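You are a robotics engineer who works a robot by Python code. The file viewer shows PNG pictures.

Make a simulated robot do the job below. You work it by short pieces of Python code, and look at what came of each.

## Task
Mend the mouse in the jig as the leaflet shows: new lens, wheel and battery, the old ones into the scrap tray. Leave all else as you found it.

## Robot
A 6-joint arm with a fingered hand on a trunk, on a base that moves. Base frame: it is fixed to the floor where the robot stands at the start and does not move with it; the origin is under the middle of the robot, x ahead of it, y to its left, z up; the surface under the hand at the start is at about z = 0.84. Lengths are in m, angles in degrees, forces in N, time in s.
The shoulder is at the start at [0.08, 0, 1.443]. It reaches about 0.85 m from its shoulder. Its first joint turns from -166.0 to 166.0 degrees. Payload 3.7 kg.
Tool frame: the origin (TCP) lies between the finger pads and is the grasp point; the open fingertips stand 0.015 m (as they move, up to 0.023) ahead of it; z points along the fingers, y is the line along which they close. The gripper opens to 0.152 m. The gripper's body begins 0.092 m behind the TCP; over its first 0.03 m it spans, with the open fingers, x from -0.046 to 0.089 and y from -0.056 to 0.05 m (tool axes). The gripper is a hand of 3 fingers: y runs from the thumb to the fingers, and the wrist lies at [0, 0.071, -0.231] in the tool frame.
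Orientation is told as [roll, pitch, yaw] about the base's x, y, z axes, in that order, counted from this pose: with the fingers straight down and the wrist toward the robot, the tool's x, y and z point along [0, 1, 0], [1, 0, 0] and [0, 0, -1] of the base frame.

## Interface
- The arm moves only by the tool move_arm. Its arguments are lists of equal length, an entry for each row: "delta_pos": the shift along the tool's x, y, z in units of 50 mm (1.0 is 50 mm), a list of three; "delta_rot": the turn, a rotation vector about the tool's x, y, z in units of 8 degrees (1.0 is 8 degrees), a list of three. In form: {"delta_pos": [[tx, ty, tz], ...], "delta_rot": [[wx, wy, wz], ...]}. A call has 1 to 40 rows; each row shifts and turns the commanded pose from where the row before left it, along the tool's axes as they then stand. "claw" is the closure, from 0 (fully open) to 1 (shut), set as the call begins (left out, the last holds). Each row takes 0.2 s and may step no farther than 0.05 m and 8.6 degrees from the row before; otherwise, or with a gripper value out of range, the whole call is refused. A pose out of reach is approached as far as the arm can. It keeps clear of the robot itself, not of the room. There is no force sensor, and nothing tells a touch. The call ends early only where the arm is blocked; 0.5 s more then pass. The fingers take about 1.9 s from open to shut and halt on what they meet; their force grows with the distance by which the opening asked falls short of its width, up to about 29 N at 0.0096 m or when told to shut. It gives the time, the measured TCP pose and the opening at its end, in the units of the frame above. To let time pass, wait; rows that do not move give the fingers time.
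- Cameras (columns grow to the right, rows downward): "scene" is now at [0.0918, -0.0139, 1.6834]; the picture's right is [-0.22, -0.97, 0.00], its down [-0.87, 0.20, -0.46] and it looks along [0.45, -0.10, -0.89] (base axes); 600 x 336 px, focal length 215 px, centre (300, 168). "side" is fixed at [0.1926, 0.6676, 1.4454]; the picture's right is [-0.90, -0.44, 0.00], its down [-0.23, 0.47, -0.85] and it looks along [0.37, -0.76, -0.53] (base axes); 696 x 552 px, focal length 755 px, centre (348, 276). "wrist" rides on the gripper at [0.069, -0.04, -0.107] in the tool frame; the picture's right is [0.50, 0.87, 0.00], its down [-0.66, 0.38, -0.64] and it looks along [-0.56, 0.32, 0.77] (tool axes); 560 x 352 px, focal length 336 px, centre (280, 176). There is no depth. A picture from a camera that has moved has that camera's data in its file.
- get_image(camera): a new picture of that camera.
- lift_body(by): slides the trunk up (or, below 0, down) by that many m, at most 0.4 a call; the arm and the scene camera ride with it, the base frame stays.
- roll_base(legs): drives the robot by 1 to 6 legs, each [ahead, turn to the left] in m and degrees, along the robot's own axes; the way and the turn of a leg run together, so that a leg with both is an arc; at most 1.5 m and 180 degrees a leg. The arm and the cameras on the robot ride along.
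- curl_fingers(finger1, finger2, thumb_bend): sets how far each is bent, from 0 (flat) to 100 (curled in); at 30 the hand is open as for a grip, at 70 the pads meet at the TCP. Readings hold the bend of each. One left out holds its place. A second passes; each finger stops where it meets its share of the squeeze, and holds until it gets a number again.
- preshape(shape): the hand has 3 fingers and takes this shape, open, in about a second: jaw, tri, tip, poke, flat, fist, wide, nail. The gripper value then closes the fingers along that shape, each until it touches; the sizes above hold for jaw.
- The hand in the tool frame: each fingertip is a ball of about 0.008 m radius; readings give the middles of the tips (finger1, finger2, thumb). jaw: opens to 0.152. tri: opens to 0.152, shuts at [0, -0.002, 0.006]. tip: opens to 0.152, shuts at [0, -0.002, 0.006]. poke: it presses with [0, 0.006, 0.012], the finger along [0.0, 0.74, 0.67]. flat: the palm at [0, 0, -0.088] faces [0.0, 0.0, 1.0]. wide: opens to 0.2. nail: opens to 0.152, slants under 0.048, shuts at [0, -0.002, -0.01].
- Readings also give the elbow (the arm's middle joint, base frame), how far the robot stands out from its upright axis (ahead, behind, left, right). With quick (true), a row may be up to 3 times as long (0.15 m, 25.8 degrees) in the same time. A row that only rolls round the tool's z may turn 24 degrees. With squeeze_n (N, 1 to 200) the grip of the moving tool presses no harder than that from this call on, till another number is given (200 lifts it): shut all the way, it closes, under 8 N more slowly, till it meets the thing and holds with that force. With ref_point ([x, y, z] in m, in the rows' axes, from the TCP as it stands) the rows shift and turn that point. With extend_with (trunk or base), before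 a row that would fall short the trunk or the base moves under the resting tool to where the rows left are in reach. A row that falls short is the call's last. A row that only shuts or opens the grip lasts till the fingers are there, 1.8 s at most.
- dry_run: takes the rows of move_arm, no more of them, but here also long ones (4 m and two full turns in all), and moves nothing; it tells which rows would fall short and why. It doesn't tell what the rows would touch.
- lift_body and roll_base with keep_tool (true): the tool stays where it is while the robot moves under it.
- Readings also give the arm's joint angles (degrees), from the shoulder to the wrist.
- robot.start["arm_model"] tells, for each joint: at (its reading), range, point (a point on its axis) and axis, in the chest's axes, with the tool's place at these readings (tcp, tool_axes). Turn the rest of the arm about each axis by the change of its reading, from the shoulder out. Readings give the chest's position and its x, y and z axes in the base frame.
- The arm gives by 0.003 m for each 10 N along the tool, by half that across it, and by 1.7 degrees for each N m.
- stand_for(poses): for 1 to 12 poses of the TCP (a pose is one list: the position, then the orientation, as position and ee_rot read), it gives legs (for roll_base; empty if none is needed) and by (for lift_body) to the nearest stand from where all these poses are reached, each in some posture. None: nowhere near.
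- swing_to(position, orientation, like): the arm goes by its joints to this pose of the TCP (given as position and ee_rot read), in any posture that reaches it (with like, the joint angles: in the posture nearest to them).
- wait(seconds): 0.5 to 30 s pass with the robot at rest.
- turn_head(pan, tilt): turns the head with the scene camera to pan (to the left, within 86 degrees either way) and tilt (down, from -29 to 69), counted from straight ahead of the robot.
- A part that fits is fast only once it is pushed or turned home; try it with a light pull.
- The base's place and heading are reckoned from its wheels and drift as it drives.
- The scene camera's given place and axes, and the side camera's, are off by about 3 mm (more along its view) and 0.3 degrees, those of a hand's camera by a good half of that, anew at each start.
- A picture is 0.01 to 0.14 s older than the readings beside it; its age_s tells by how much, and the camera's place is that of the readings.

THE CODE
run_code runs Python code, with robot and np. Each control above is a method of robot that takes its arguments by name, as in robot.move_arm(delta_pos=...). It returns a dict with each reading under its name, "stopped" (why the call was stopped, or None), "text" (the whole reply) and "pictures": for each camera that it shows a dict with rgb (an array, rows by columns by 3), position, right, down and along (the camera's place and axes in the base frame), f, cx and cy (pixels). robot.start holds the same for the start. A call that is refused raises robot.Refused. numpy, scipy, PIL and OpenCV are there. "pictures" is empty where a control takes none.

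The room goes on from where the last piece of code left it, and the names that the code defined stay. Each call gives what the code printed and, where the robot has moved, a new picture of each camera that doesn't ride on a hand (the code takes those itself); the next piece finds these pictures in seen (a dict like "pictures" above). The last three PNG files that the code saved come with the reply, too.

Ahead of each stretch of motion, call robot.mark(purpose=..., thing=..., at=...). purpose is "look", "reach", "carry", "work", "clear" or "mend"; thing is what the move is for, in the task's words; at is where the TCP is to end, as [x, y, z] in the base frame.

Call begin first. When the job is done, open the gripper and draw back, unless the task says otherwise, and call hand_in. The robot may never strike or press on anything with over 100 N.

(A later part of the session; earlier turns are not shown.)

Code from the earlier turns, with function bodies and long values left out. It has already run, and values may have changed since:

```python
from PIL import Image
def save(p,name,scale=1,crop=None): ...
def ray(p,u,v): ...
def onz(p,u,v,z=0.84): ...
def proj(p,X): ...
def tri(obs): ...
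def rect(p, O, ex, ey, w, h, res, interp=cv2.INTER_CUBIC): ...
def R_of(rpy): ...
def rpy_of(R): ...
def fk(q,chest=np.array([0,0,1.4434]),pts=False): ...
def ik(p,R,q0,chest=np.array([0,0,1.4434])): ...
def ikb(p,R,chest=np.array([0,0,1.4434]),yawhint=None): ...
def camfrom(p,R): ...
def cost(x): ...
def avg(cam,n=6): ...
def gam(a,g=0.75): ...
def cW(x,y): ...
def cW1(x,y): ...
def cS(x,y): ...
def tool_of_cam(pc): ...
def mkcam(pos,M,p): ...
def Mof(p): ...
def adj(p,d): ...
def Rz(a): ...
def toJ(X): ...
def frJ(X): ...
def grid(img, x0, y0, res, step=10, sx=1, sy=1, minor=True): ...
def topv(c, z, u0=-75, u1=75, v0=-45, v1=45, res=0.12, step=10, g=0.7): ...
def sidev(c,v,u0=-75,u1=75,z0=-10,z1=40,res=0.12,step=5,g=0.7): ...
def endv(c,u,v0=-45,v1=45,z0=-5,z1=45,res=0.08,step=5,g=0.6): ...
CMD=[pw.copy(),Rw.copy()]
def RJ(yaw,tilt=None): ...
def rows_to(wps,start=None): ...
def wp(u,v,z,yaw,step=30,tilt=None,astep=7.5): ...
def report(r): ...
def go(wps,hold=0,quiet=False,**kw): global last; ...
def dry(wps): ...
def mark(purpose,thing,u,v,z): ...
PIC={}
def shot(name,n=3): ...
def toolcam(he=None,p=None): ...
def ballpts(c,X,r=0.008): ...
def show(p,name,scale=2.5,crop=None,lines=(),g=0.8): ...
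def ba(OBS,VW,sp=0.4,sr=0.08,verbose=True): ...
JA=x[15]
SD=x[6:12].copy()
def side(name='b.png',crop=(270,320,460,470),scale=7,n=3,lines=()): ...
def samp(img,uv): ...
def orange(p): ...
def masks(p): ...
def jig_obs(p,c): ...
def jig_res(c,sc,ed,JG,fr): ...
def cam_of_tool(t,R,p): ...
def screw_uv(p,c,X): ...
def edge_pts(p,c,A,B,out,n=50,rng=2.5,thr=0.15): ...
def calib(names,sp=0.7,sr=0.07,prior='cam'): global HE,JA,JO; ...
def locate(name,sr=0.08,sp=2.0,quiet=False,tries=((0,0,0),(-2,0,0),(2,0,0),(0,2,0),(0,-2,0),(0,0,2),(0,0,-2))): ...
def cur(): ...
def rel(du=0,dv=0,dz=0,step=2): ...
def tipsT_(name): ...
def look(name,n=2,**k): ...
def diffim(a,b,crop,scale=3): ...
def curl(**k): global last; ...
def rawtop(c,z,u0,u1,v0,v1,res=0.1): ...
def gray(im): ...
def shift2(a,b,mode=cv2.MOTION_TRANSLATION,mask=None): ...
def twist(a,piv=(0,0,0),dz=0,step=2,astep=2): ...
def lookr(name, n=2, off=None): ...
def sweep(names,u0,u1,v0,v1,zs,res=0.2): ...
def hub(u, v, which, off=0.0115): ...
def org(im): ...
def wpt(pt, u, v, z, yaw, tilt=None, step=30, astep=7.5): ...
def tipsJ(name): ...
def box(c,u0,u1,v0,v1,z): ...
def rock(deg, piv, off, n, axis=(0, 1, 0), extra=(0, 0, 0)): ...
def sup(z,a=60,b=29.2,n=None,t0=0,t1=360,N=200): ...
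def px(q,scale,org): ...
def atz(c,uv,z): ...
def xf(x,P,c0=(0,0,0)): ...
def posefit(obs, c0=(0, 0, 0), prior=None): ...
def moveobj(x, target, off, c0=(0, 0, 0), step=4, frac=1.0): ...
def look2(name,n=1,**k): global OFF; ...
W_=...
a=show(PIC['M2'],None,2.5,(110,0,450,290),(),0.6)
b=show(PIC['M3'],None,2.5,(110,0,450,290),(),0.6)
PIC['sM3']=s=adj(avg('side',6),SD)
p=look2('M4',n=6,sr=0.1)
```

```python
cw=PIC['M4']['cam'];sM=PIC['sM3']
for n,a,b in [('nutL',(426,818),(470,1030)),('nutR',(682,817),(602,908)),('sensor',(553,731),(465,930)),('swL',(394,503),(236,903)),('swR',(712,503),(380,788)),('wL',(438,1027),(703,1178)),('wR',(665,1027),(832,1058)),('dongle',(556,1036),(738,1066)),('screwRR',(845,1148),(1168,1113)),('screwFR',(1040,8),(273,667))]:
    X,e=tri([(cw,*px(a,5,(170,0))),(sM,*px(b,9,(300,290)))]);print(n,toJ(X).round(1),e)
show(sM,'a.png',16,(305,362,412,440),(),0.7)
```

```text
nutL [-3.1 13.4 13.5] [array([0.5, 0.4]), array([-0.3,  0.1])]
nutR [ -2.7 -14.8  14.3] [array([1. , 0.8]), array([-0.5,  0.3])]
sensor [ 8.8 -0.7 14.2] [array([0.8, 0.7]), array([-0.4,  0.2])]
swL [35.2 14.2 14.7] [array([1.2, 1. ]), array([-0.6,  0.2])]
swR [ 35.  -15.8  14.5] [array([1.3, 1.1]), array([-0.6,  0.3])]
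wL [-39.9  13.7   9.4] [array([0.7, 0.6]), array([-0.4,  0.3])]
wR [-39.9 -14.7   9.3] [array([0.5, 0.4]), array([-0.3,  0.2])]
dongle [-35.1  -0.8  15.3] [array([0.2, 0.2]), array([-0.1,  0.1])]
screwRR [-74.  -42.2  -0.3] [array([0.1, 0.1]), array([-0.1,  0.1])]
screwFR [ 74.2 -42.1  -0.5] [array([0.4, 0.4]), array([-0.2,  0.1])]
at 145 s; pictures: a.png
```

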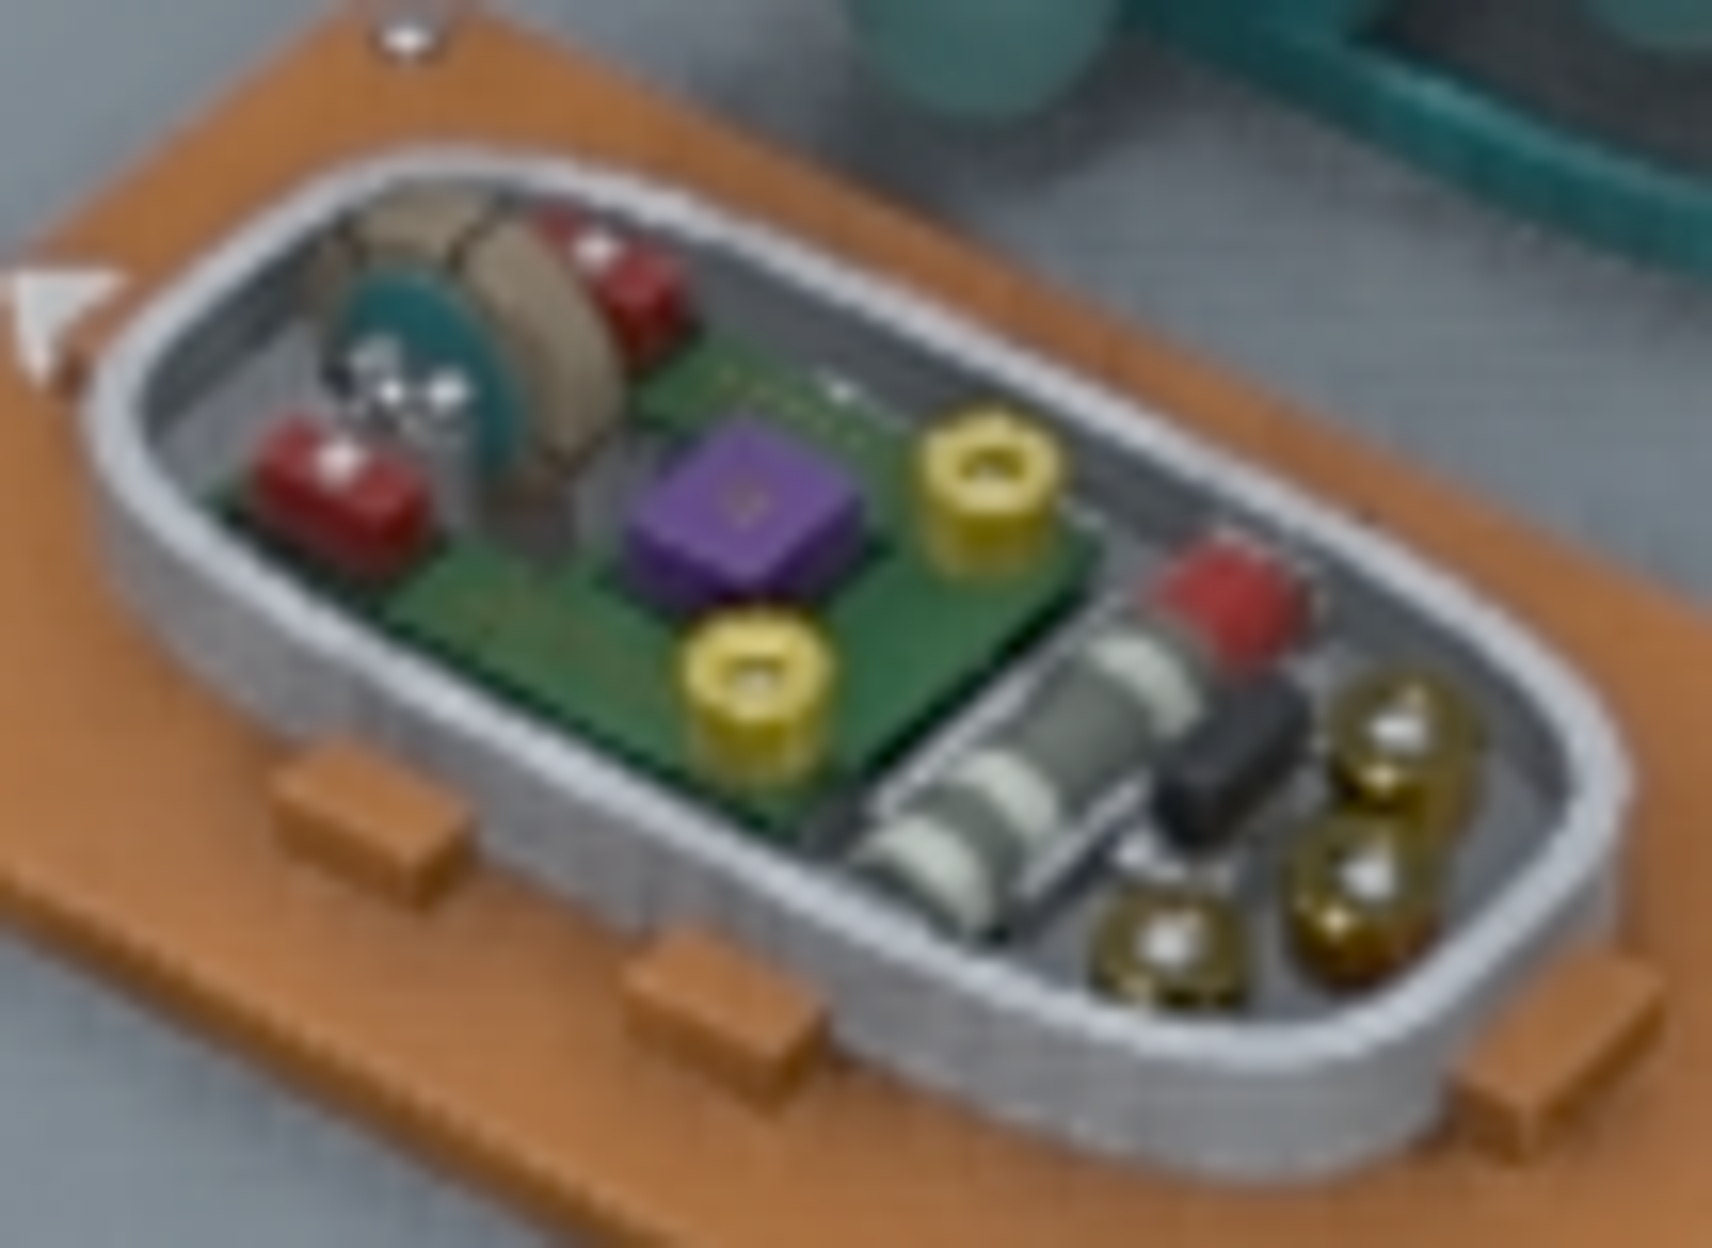

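```python
mark('reach','old wheel',34,-1,50)
r=robot.preshape(shape='nail');print(r['text'][:400])
r=go([wp(34,-1,52,-120.2,2)],claw=0.85,hold=6)
print(r['fingertips'])
p=look2('M5',n=4,sr=0.1)
c=p['cam'];t,R=p['tool']
show(p,'a.png',3.5,(80,0,480,300),[(ballpts(c,t+R@np.array(f)),(255,255,0)) for f in p['read']['fingertips']],0.6)
PIC['sM5']=s=adj(avg('side',6),SD)
L=[(ballpts(s,t+R@np.array(f)),(255,255,0)) for f in p['read']['fingertips']]
show(s,'b.png',11,(275,290,395,410),L,0.55)
```

```text
clock: 145.7
position: [0.511, 0.0519, 0.9067]
ee_rot: [0.1, 0.3, -131.8]
grip_width: 0.1449
shape: nail
bend: [30.0, 30.0, 32.0]
fingertips: [[0.073, 0.0413, 0.006], [-0.0724, 0.0422, 0.007], [0.0002, -0.0842, 0.0061]]
joint angles: [0.2, 16.1, 0.0, 96.7, 29.0, -84.3, 136.1]
elbow: [0.2074, -0.0004, 1.0675]
trunk travel left (down, up): [-0.744, 0.096]
robot x, y, heading: [0.0011, -0.0021, 0.0]

t 147.9 stop None | cmdJ [34. -1. 52.] measJ [34.9 -0.4 50.8] rot err [ 0.2 -0.2  0.1] 
  grip 0.0416 nail bend [68.0, 69.0, 47.0] tip r [23.5 22.2 28.9] tip z [-10.4  -9.9  -9.7] 
  q [0.1, 15.8, 0.0, 96.2, 29.0, -83.6, 135.7] chest [-0.0002, -0.0006, 1.3857]
[[0.0203, 0.0118, -0.0104], [-0.019, 0.0115, -0.0099], [0.0, -0.0289, -0.0097]]
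M5 cmd [34. -1. 52.] true [33.72  0.23 50.41] true-cmd [-0.28  1.23 -1.59] rot [0.03 0.04 0.15] n 0 88 rms 0.37
[[45.4, -20.2, 60.8], [11.5, -0.2, 60.3], [48.2, 25.2, 60.1]]
[[45.4, -20.2, 60.8], [11.5, -0.2, 60.3], [48.2, 25.2, 60.1]]
at 148 s; pictures: scene, side, a.png, b.png
```

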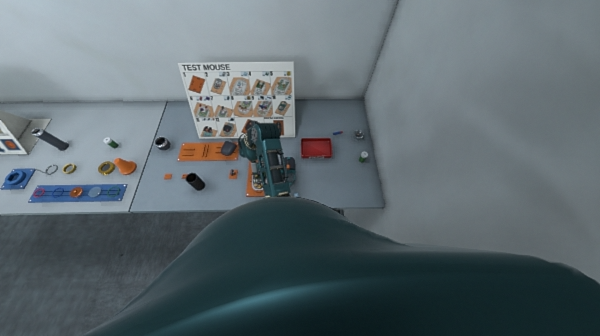

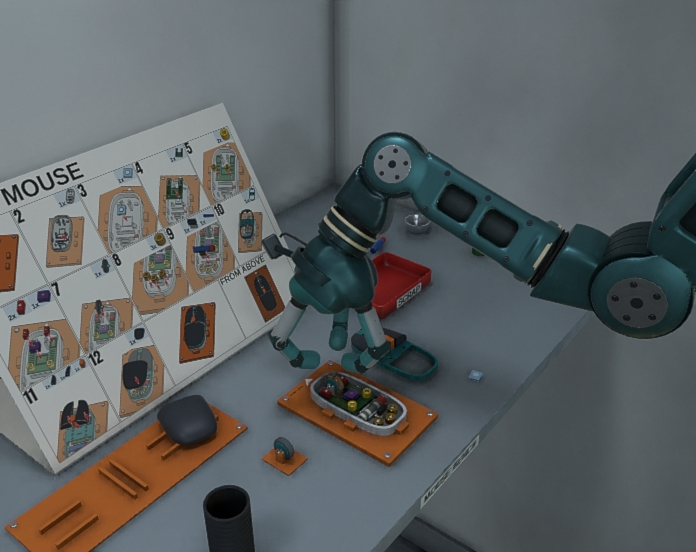

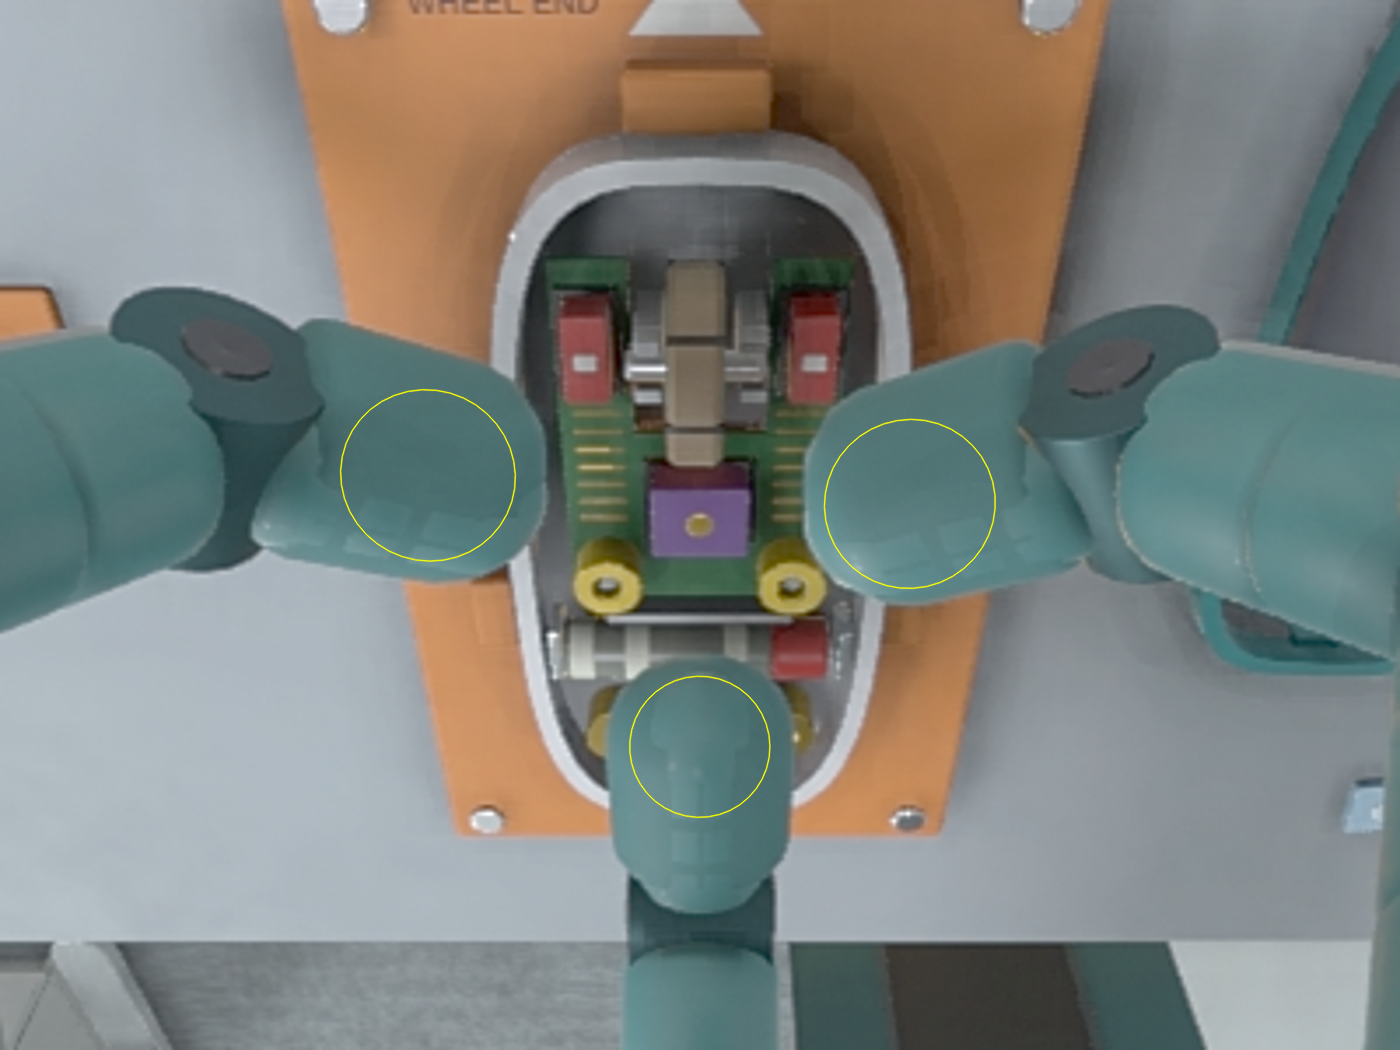

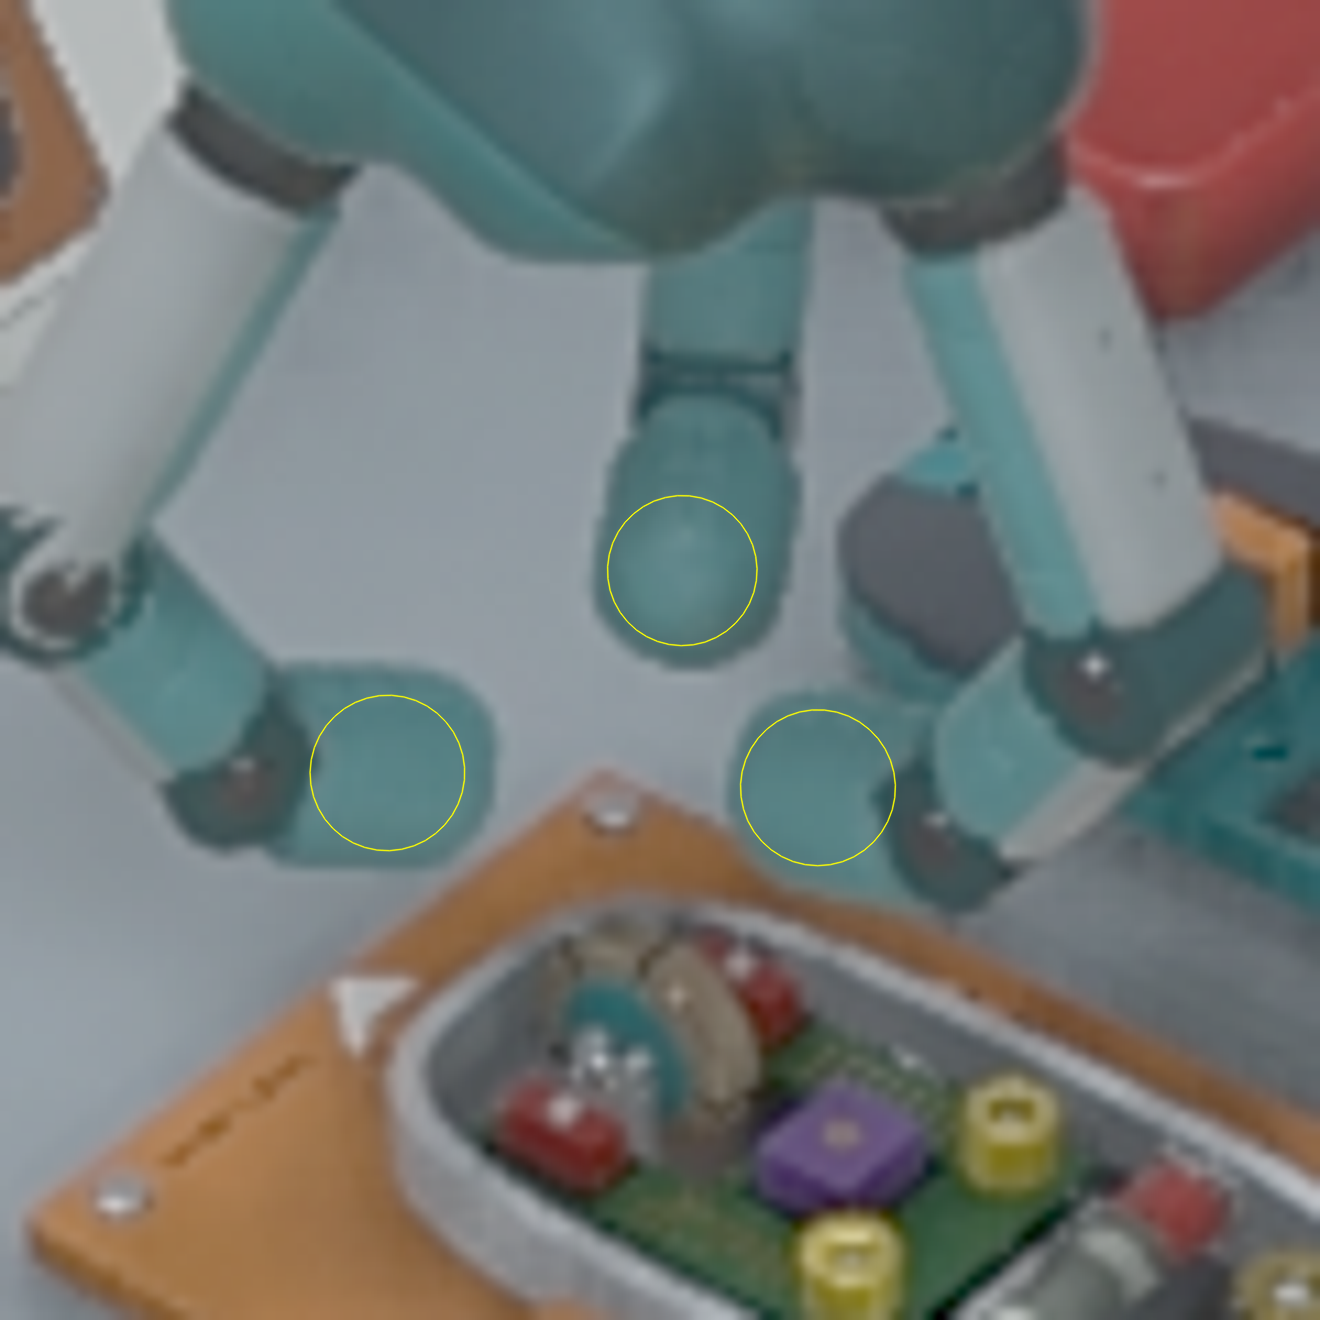

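```python
for k in ['M1','M2','M3']:
    r=PIC[k]['read'];OFF=toJ(r['position'])-toJ(PIC[k]['cmd'][0])+np.array([-0.6,0.3,-0.3]);locate(k,sr=0.08)
c=PIC['M3']['cam']
ims=[]
for k in ['M3','M1','I0','M5']:
    c=PIC[k]['cam'];uv=proj(c,frJ([-77,-140.5,-5]));x0,y0=int(uv[0])-22,int(uv[1])-20;print(k,x0,y0,toJ(c['position']).round(1))
    im=np.zeros((400,440,3),np.uint8);a=show(PIC[k],None,10,(x0,y0,x0+44,y0+40),(),1.3);im[:a.shape[0],:a.shape[1]]=a;ims.append(im)
Image.fromarray(np.hstack(ims)).save('a.png')
s=adj(avg('side',12),SD);uv=proj(s,frJ([-77,-140.5,-5]));x0,y0=int(uv[0])-14,int(uv[1])-12;print(x0,y0)
show(s,'b.png',30,(x0,y0,x0+28,y0+24),(),1.0);PIC['sLens']=s
```

```text
M1 cmd [  14. -114.   32.] true [  13.63 -112.8    31.34] true-cmd [-0.37  1.2  -0.66] rot [-0.03 -0.06  0.27] n 0 58 rms 0.37
M2 cmd [  14.  -114.     8.3] true [  15.53 -112.79    7.65] true-cmd [ 1.53  1.21 -0.65] rot [-0.03 -0.06  0.36] n 0 54 rms 0.38
M3 cmd [  14.  -114.     8.3] true [  15.44 -112.8     7.82] true-cmd [ 1.44  1.2  -0.48] rot [-0.02 -0.06  0.37] n 0 53 rms 0.35
M3 303 247 [  91.5 -112.9  110.7]
M1 300 214 [  89.7 -113.   134.2]
I0 468 168 [ 81.6   7.1 168. ]
M5 453 211 [109.9  -0.2 153.2]
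460 363
at 148 s; pictures: a.png, b.png
```

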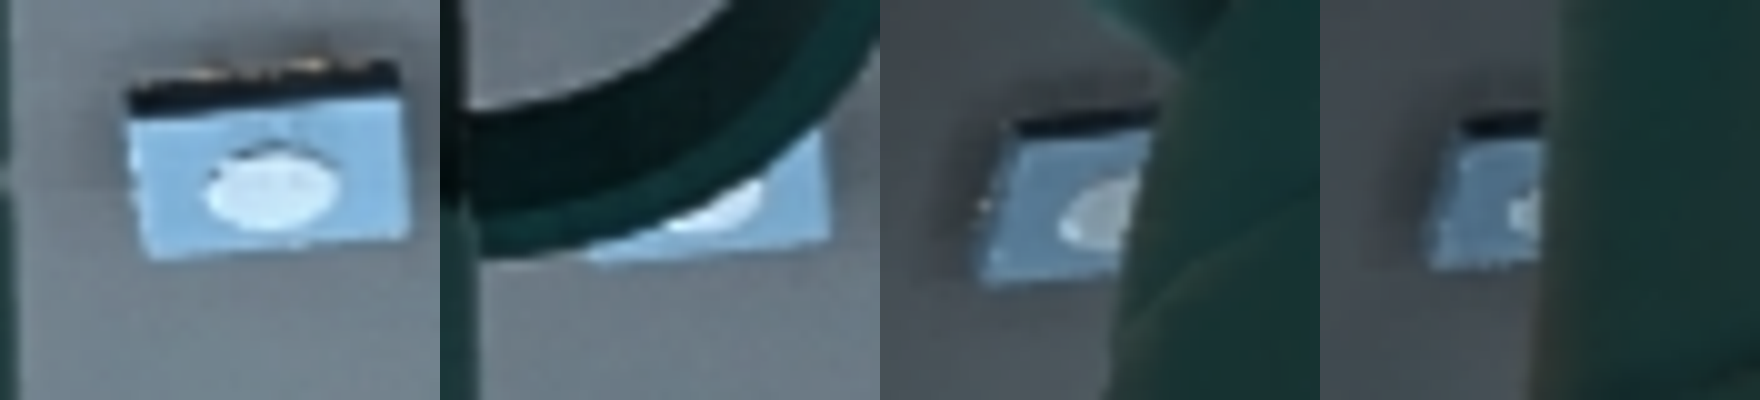

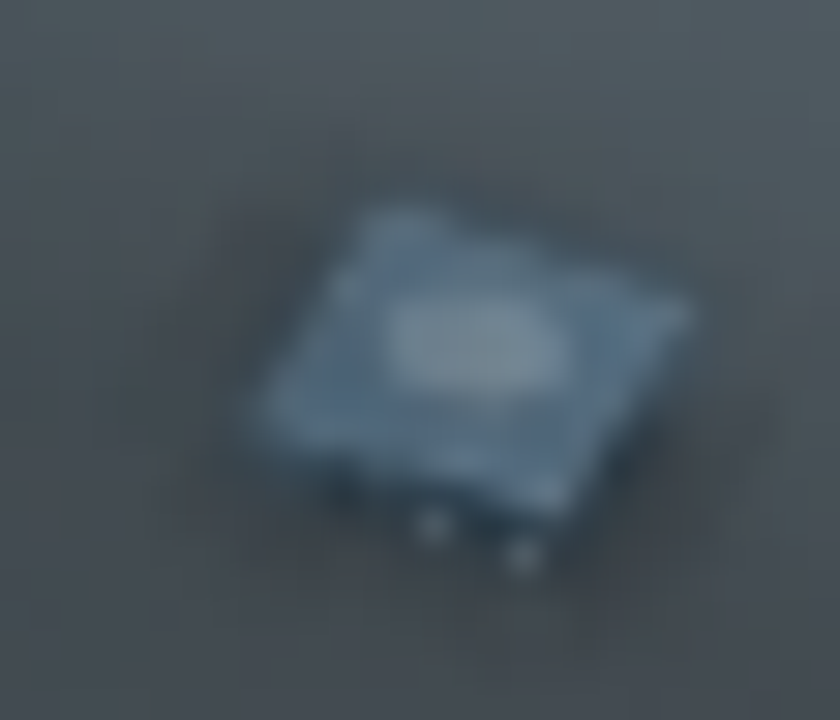

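```python
C=lambda k:PIC[k]['cam']
sl=PIC['sLens']
cor={'FL':[(C('M3'),*px((130,118),10,(303,247))),(C('I0'),*px((1012-880,141),10,(468,168))),(C('M5'),*px((1459-1320,140),10,(453,211))),(sl,*px((250,425),30,(460,363)))],
'RL':[(C('M3'),*px((148,262),10,(303,247))),(C('M1'),*px((590-440,266),10,(300,214))),(C('I0'),*px((980-880,287),10,(468,168))),(C('M5'),*px((1429-1320,270),10,(453,211))),(sl,*px((560,520),30,(460,363)))],
'RR':[(C('M3'),*px((411,238),10,(303,247))),(C('M1'),*px((832-440,240),10,(300,214))),(sl,*px((700,300),30,(460,363)))],
'FR':[(C('M3'),*px((402,96),10,(303,247))),(sl,*px((385,195),30,(460,363)))]}
LC={}
for k,o in cor.items():
    X,e=tri(o);LC[k]=toJ(X);print(k,toJ(X).round(1),e)
    if len(o)>3: X,e=tri(o[:-1]);print('  wrist only',toJ(X).round(1),e)
# thickness from the dark face in M3
P=LC['FL'];o,d=ray(C('M3'),*px((128,90),10,(303,247)));oj=toJ(o);dj=d@Rz(JA);print('bottom z',oj[2]+dj[2]*(P[0]-oj[0])/dj[0])
```

```text
FL [ -72.3 -134.2   -7.3] [array([-0.7,  1. ]), array([ 1.2, -0.3]), array([ 0.4, -0.1]), array([-0.1,  0.6])]
  wrist only [ -74.1 -134.9   -9. ] [array([0.1, 0.4]), array([ 0.2, -0.1]), array([-0.3, -0.3])]
RL [ -85.7 -136.4   -6.7] [array([-0.3,  0.7]), array([-0.1,  0.6]), array([ 0.6, -0.4]), array([ 0.3, -0.4]), array([-0. ,  0.4])]
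  wrist only [ -86.8 -136.8   -7.6] [array([0. , 0.4]), array([0.2, 0.5]), array([-0. , -0.2]), array([-0.2, -0.5])]
RR [ -82.8 -152.4   -6.7] [array([0.3, 0.4]), array([0.5, 0.3]), array([-0.3,  0.4])]
FR [ -69.  -150.4   -6.6] [array([0.7, 0.7]), array([-0.3,  0.3])]
bottom z -9.93926316494759
at 148 s; pictures: none, as the robot has not moved
```

```python
ZT=-9.8
mark('reach','old wheel',28.9,-1.7,38)
curl(finger1=66,finger2=65.4,thumb_bend=66)
go([wp(28.9,-1.7,38,-120.1,5,(0,-7,0),3)])
p=look2('N0',n=3,sr=0.1)
c=p['cam'];t,R=p['tool']
show(p,'a.png',5,(150,0,410,220),[(ballpts(c,t+R@np.array(f)),(255,255,0)) for f in p['read']['fingertips']],0.6)
PIC['sN0']=s=adj(avg('side',4),SD)
L=[(ballpts(s,t+R@np.array(f)),(255,255,0)) for f in p['read']['fingertips']]
show(s,'b.png',13,(295,335,395,425),L,0.55)
```

```text
t 149.4 stop None | cmdJ [34. -1. 52.] measJ [34.9 -0.4 50.8] rot err [ 0.2 -0.2  0.1] 
  grip 0.0043 fingers bend [69.0, 68.0, 66.0] tip r [12.9 15.3 10.1] tip z [3.1 4.2 2.1] 
  q [0.1, 15.8, 0.0, 96.2, 29.0, -83.6, 135.7] chest [-0.0002, -0.0006, 1.3857]
t 150.5 stop None | cmdJ [28.9 -1.7 38. ] measJ [29.8 -1.3 37.5] rot err [0.  0.1 0.1] 
  grip 0.0119 fingers bend [66.0, 65.0, 66.0] tip r [15.  17.9 16.2] tip z [6.  5.3 6.1] 
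  q [-0.9, 10.0, 0.0, 100.3, 27.9, -76.1, 132.0] chest [-0.0002, -0.0006, 1.3857]
N0 cmd [28.9 -1.7 38. ] true [27.99 -0.59 37.37] true-cmd [-0.91  1.11 -0.63] rot [0.   0.01 0.01] n 1 100 rms 0.42
[[35.6, -13.9, 32.3], [10.9, -1.5, 29.9], [36.6, 13.5, 32.3]]
[[35.6, -13.9, 32.3], [10.9, -1.5, 29.9], [36.6, 13.5, 32.3]]
at 150 s; pictures: scene, side, a.png, b.png
```

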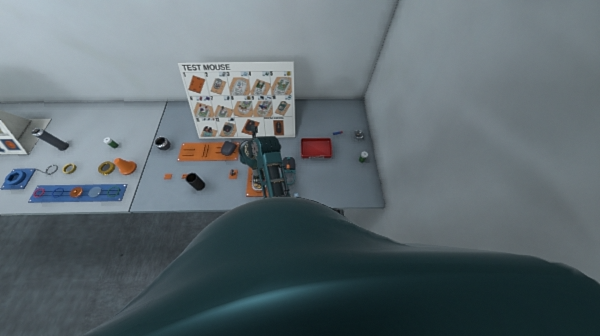

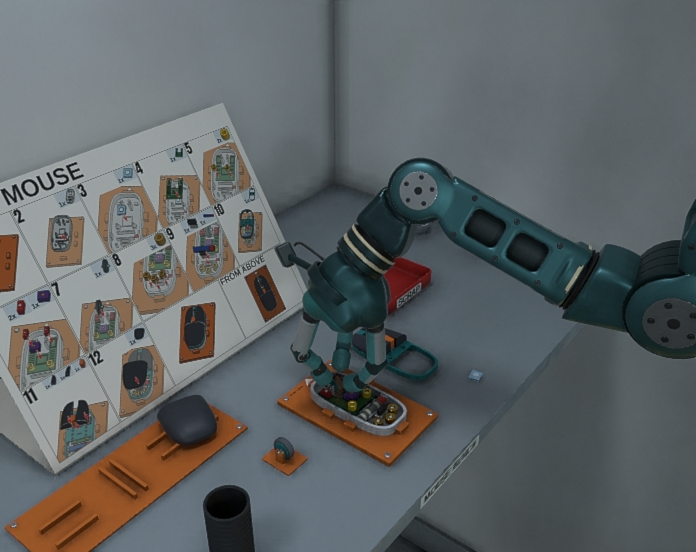

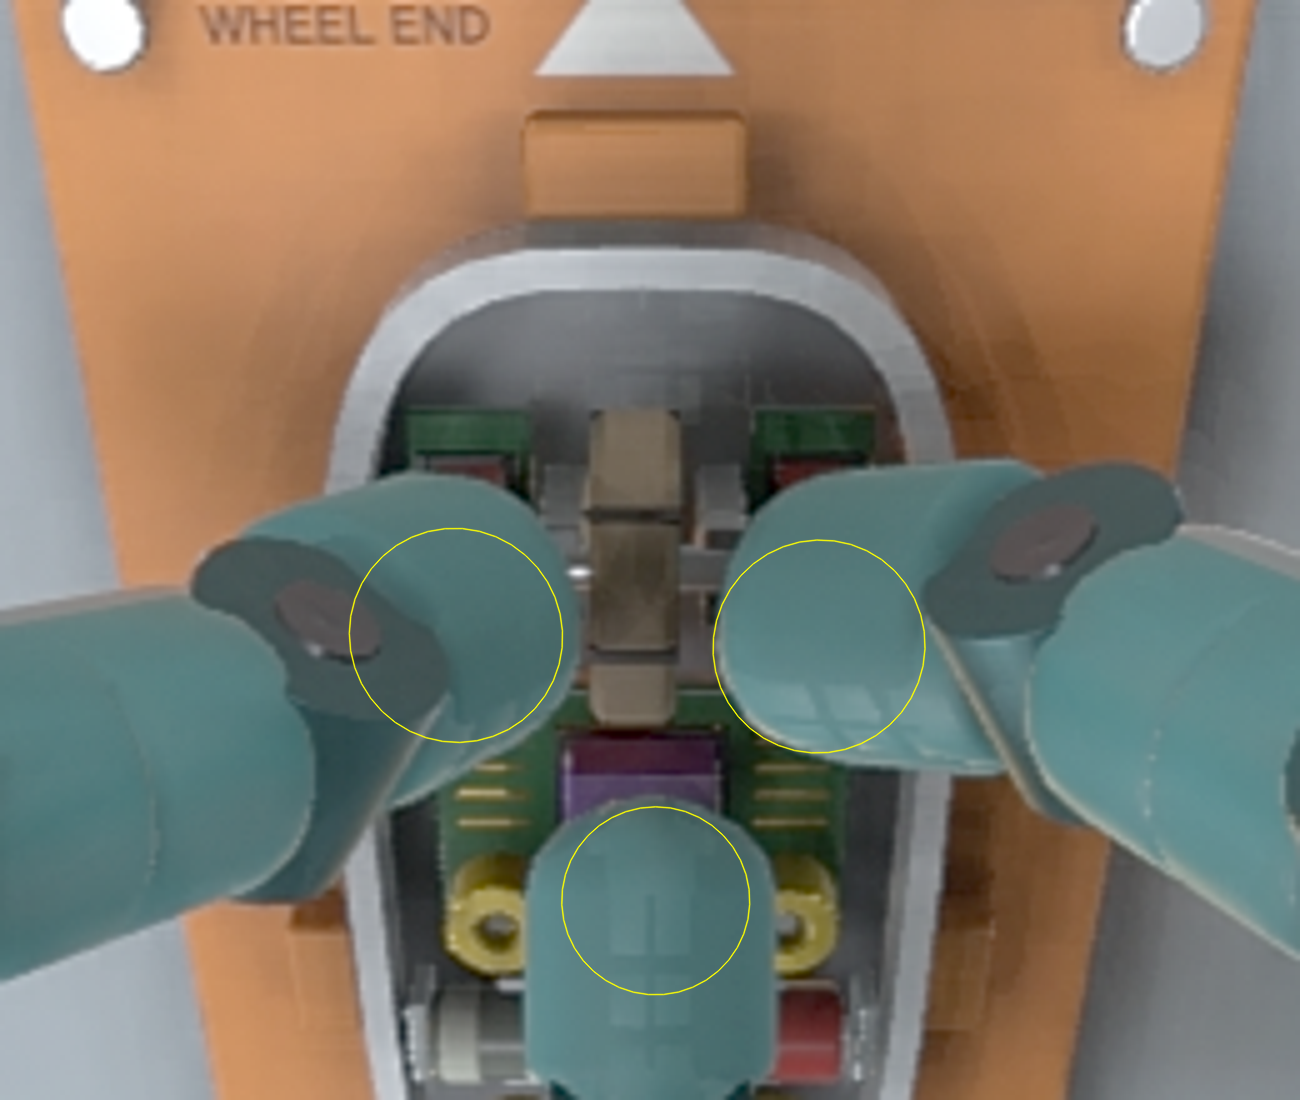

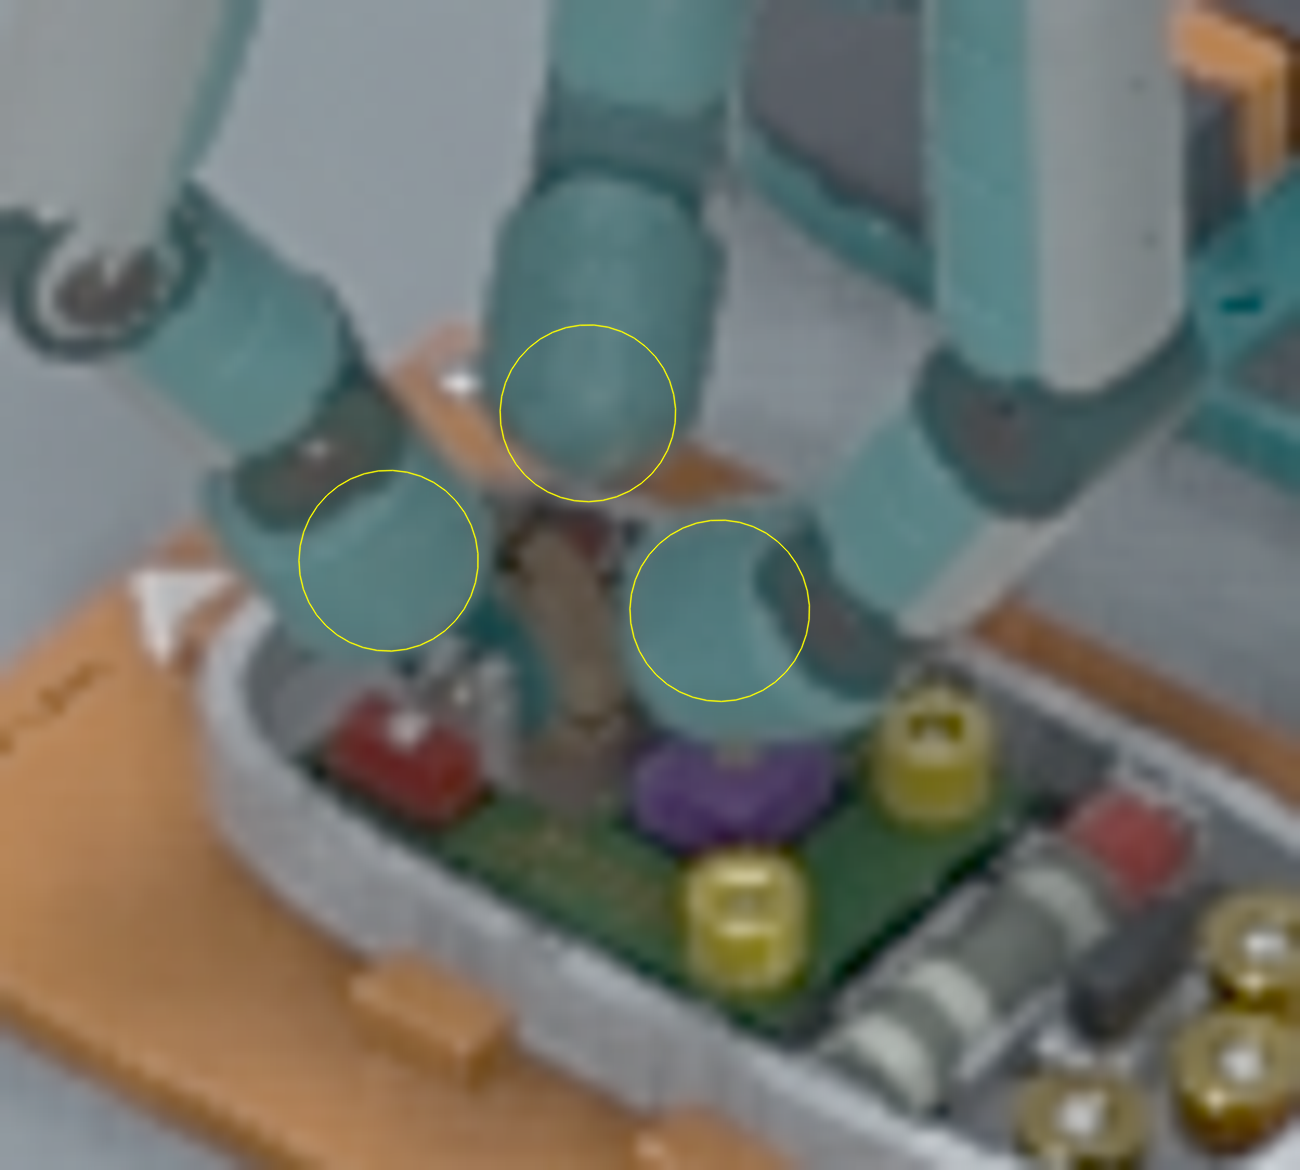

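```python
def circ(uc,vc,zc,R,N=80):
    t=np.linspace(0,2*np.pi,N);return np.c_[uc+R*np.cos(t),np.full(N,vc),zc+R*np.sin(t)]
def tang(k,y,x=280):
    o,d=ray(C(k),x,y);o=toJ(o);d=d@Rz(JA);d2=np.array([d[0],d[2]]);d2/=np.linalg.norm(d2);n=np.array([-d2[1],d2[0]]);return n,n@o[[0,2]]
rows=[('M4',72.2,1),('M4',129.6,-1),('N0',82,1),('N0',145.4,-1),('L5',368/6,-1),('L1',286/6,-1)]
A=[];b=[]
for k,y,sg in rows:
    n,c0=tang(k,y);A.append([n[0],n[1],sg]);b.append(c0)
A=np.array(A);b=np.array(b)
for zc in (15,16,17,18):
    x_,res,*_=np.linalg.lstsq(A[:,[0,2]],b-A[:,1]*zc,rcond=None);print(zc,x_.round(2),(A[:,[0,2]]@x_-(b-A[:,1]*zc)).round(2))
ims=[]
for zc,uc in ((15.5,34.9),(17,35.7)):
    L=[(proj(sM,frJ(circ(uc,0.3+dv,zc,12.7))),(255,255,0)) for dv in (-3,3)]+[(proj(sM,frJ([[uc,9.3,zc]])),(255,0,0))]
    ims.append(show(sM,None,24,(318,368,352,402),L,0.7))
Image.fromarray(np.hstack(ims)).save('a.png')
```

```text
15 [35.   13.09] [-0.35 -0.35  0.34  0.48 -0.14  0.  ]
16 [35.4  13.06] [-0.41 -0.53  0.38  0.38 -0.05  0.18]
17 [35.79 13.04] [-0.47 -0.72  0.42  0.28  0.04  0.35]
18 [36.18 13.01] [-0.53 -0.9   0.47  0.18  0.13  0.52]
at 150 s; pictures: a.png
```

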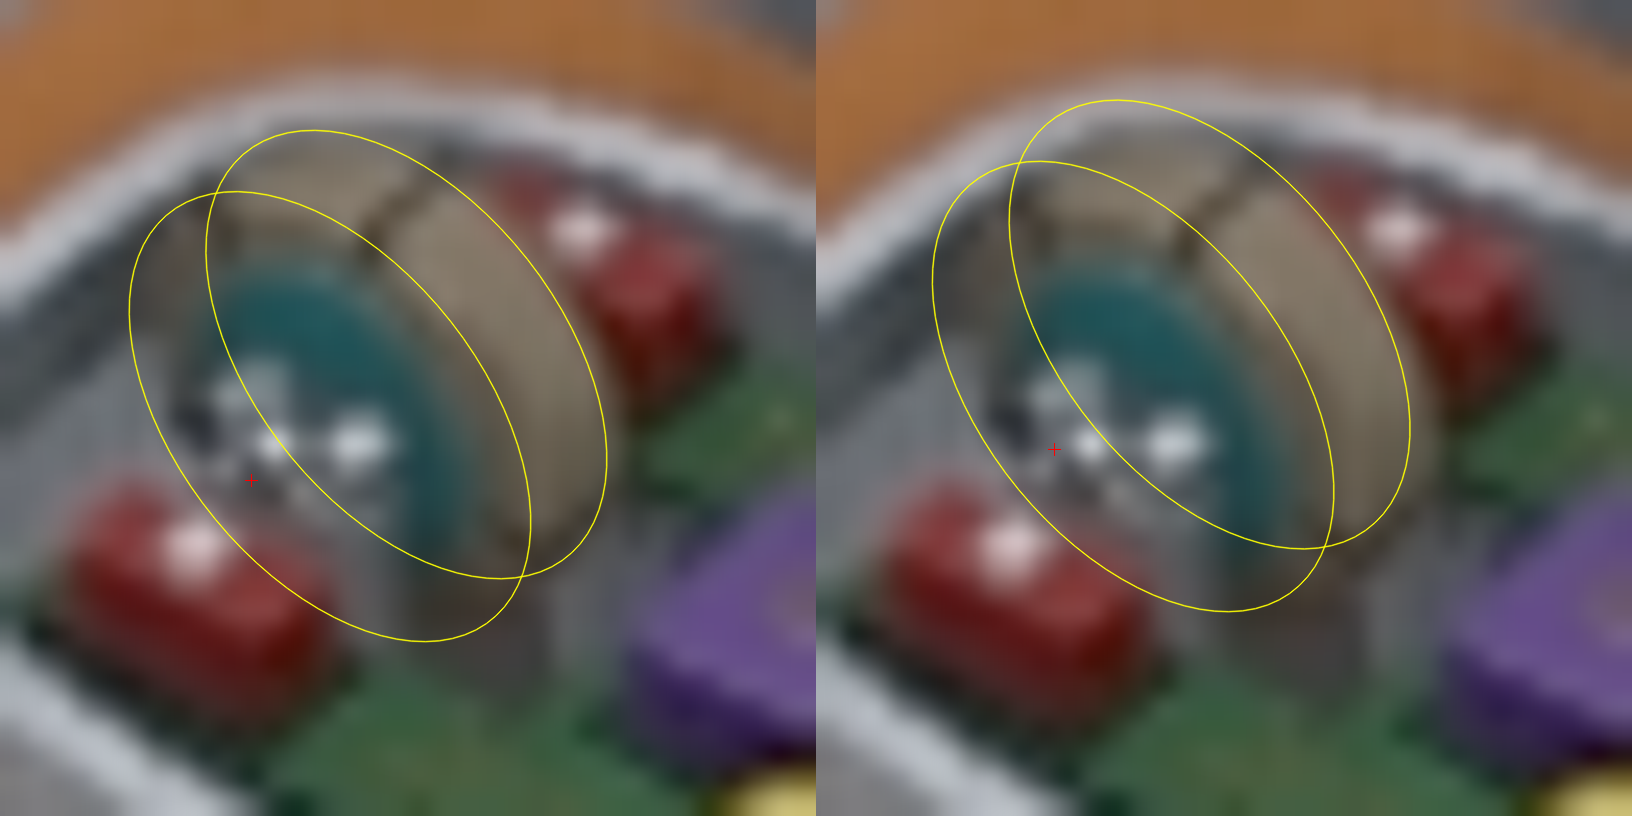

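```python
mark('reach','old wheel',28.9,-0.8,27.5)
go([wp(28.9,-0.8,33.5,-120.1,4,(0,-4,0),3),wp(28.9,-0.8,27.5,-120.1,2,(0,-4,0))])
p=look2('N1',n=1,sr=0.2)
def pics(k,crop=(150,0,410,220),sc=5,scrop=(295,335,395,425),ns=2,balls=True):
    p=PIC[k];c=p['cam'];t,R=p['tool']
    show(p,'a.png',sc,crop,[(ballpts(c,t+R@np.array(f)),(255,255,0)) for f in p['read']['fingertips']] if balls else (),0.6)
    PIC['s'+k]=s=adj(avg('side',ns),SD)
    L=[(ballpts(s,t+R@np.array(f)),(255,255,0)) for f in p['read']['fingertips']] if balls else ()
    show(s,'b.png',1100/(scrop[2]-scrop[0]),scrop,L,0.55)
pics('N1')
```

```text
t 152.0 stop None | cmdJ [28.9 -0.8 27.5] measJ [28.6 -0.5 29.1] rot err [ 0.1 -0.1  0. ] 
  grip 0.0119 fingers bend [66.0, 66.0, 66.0] tip r [15.  16.9 16.2] tip z [6.  6.  6.1] 
  q [-0.7, 11.7, 0.0, 96.6, 28.5, -76.8, 132.5] chest [0.0005, -0.0002, 1.3842]
N1 cmd [28.9 -0.8 27.5] true [28.03  0.92 29.16] true-cmd [-0.87  1.72  1.66] rot [ 0.1  -0.1   0.02] n 0 100 rms 0.3
[[35.4, -12.4, 23.6], [11.6, 0.5, 22.0], [36.4, 15.1, 23.7]]
[[35.4, -12.4, 23.6], [11.6, 0.5, 22.0], [36.4, 15.1, 23.7]]
at 152 s; pictures: scene, side, a.png, b.png
```

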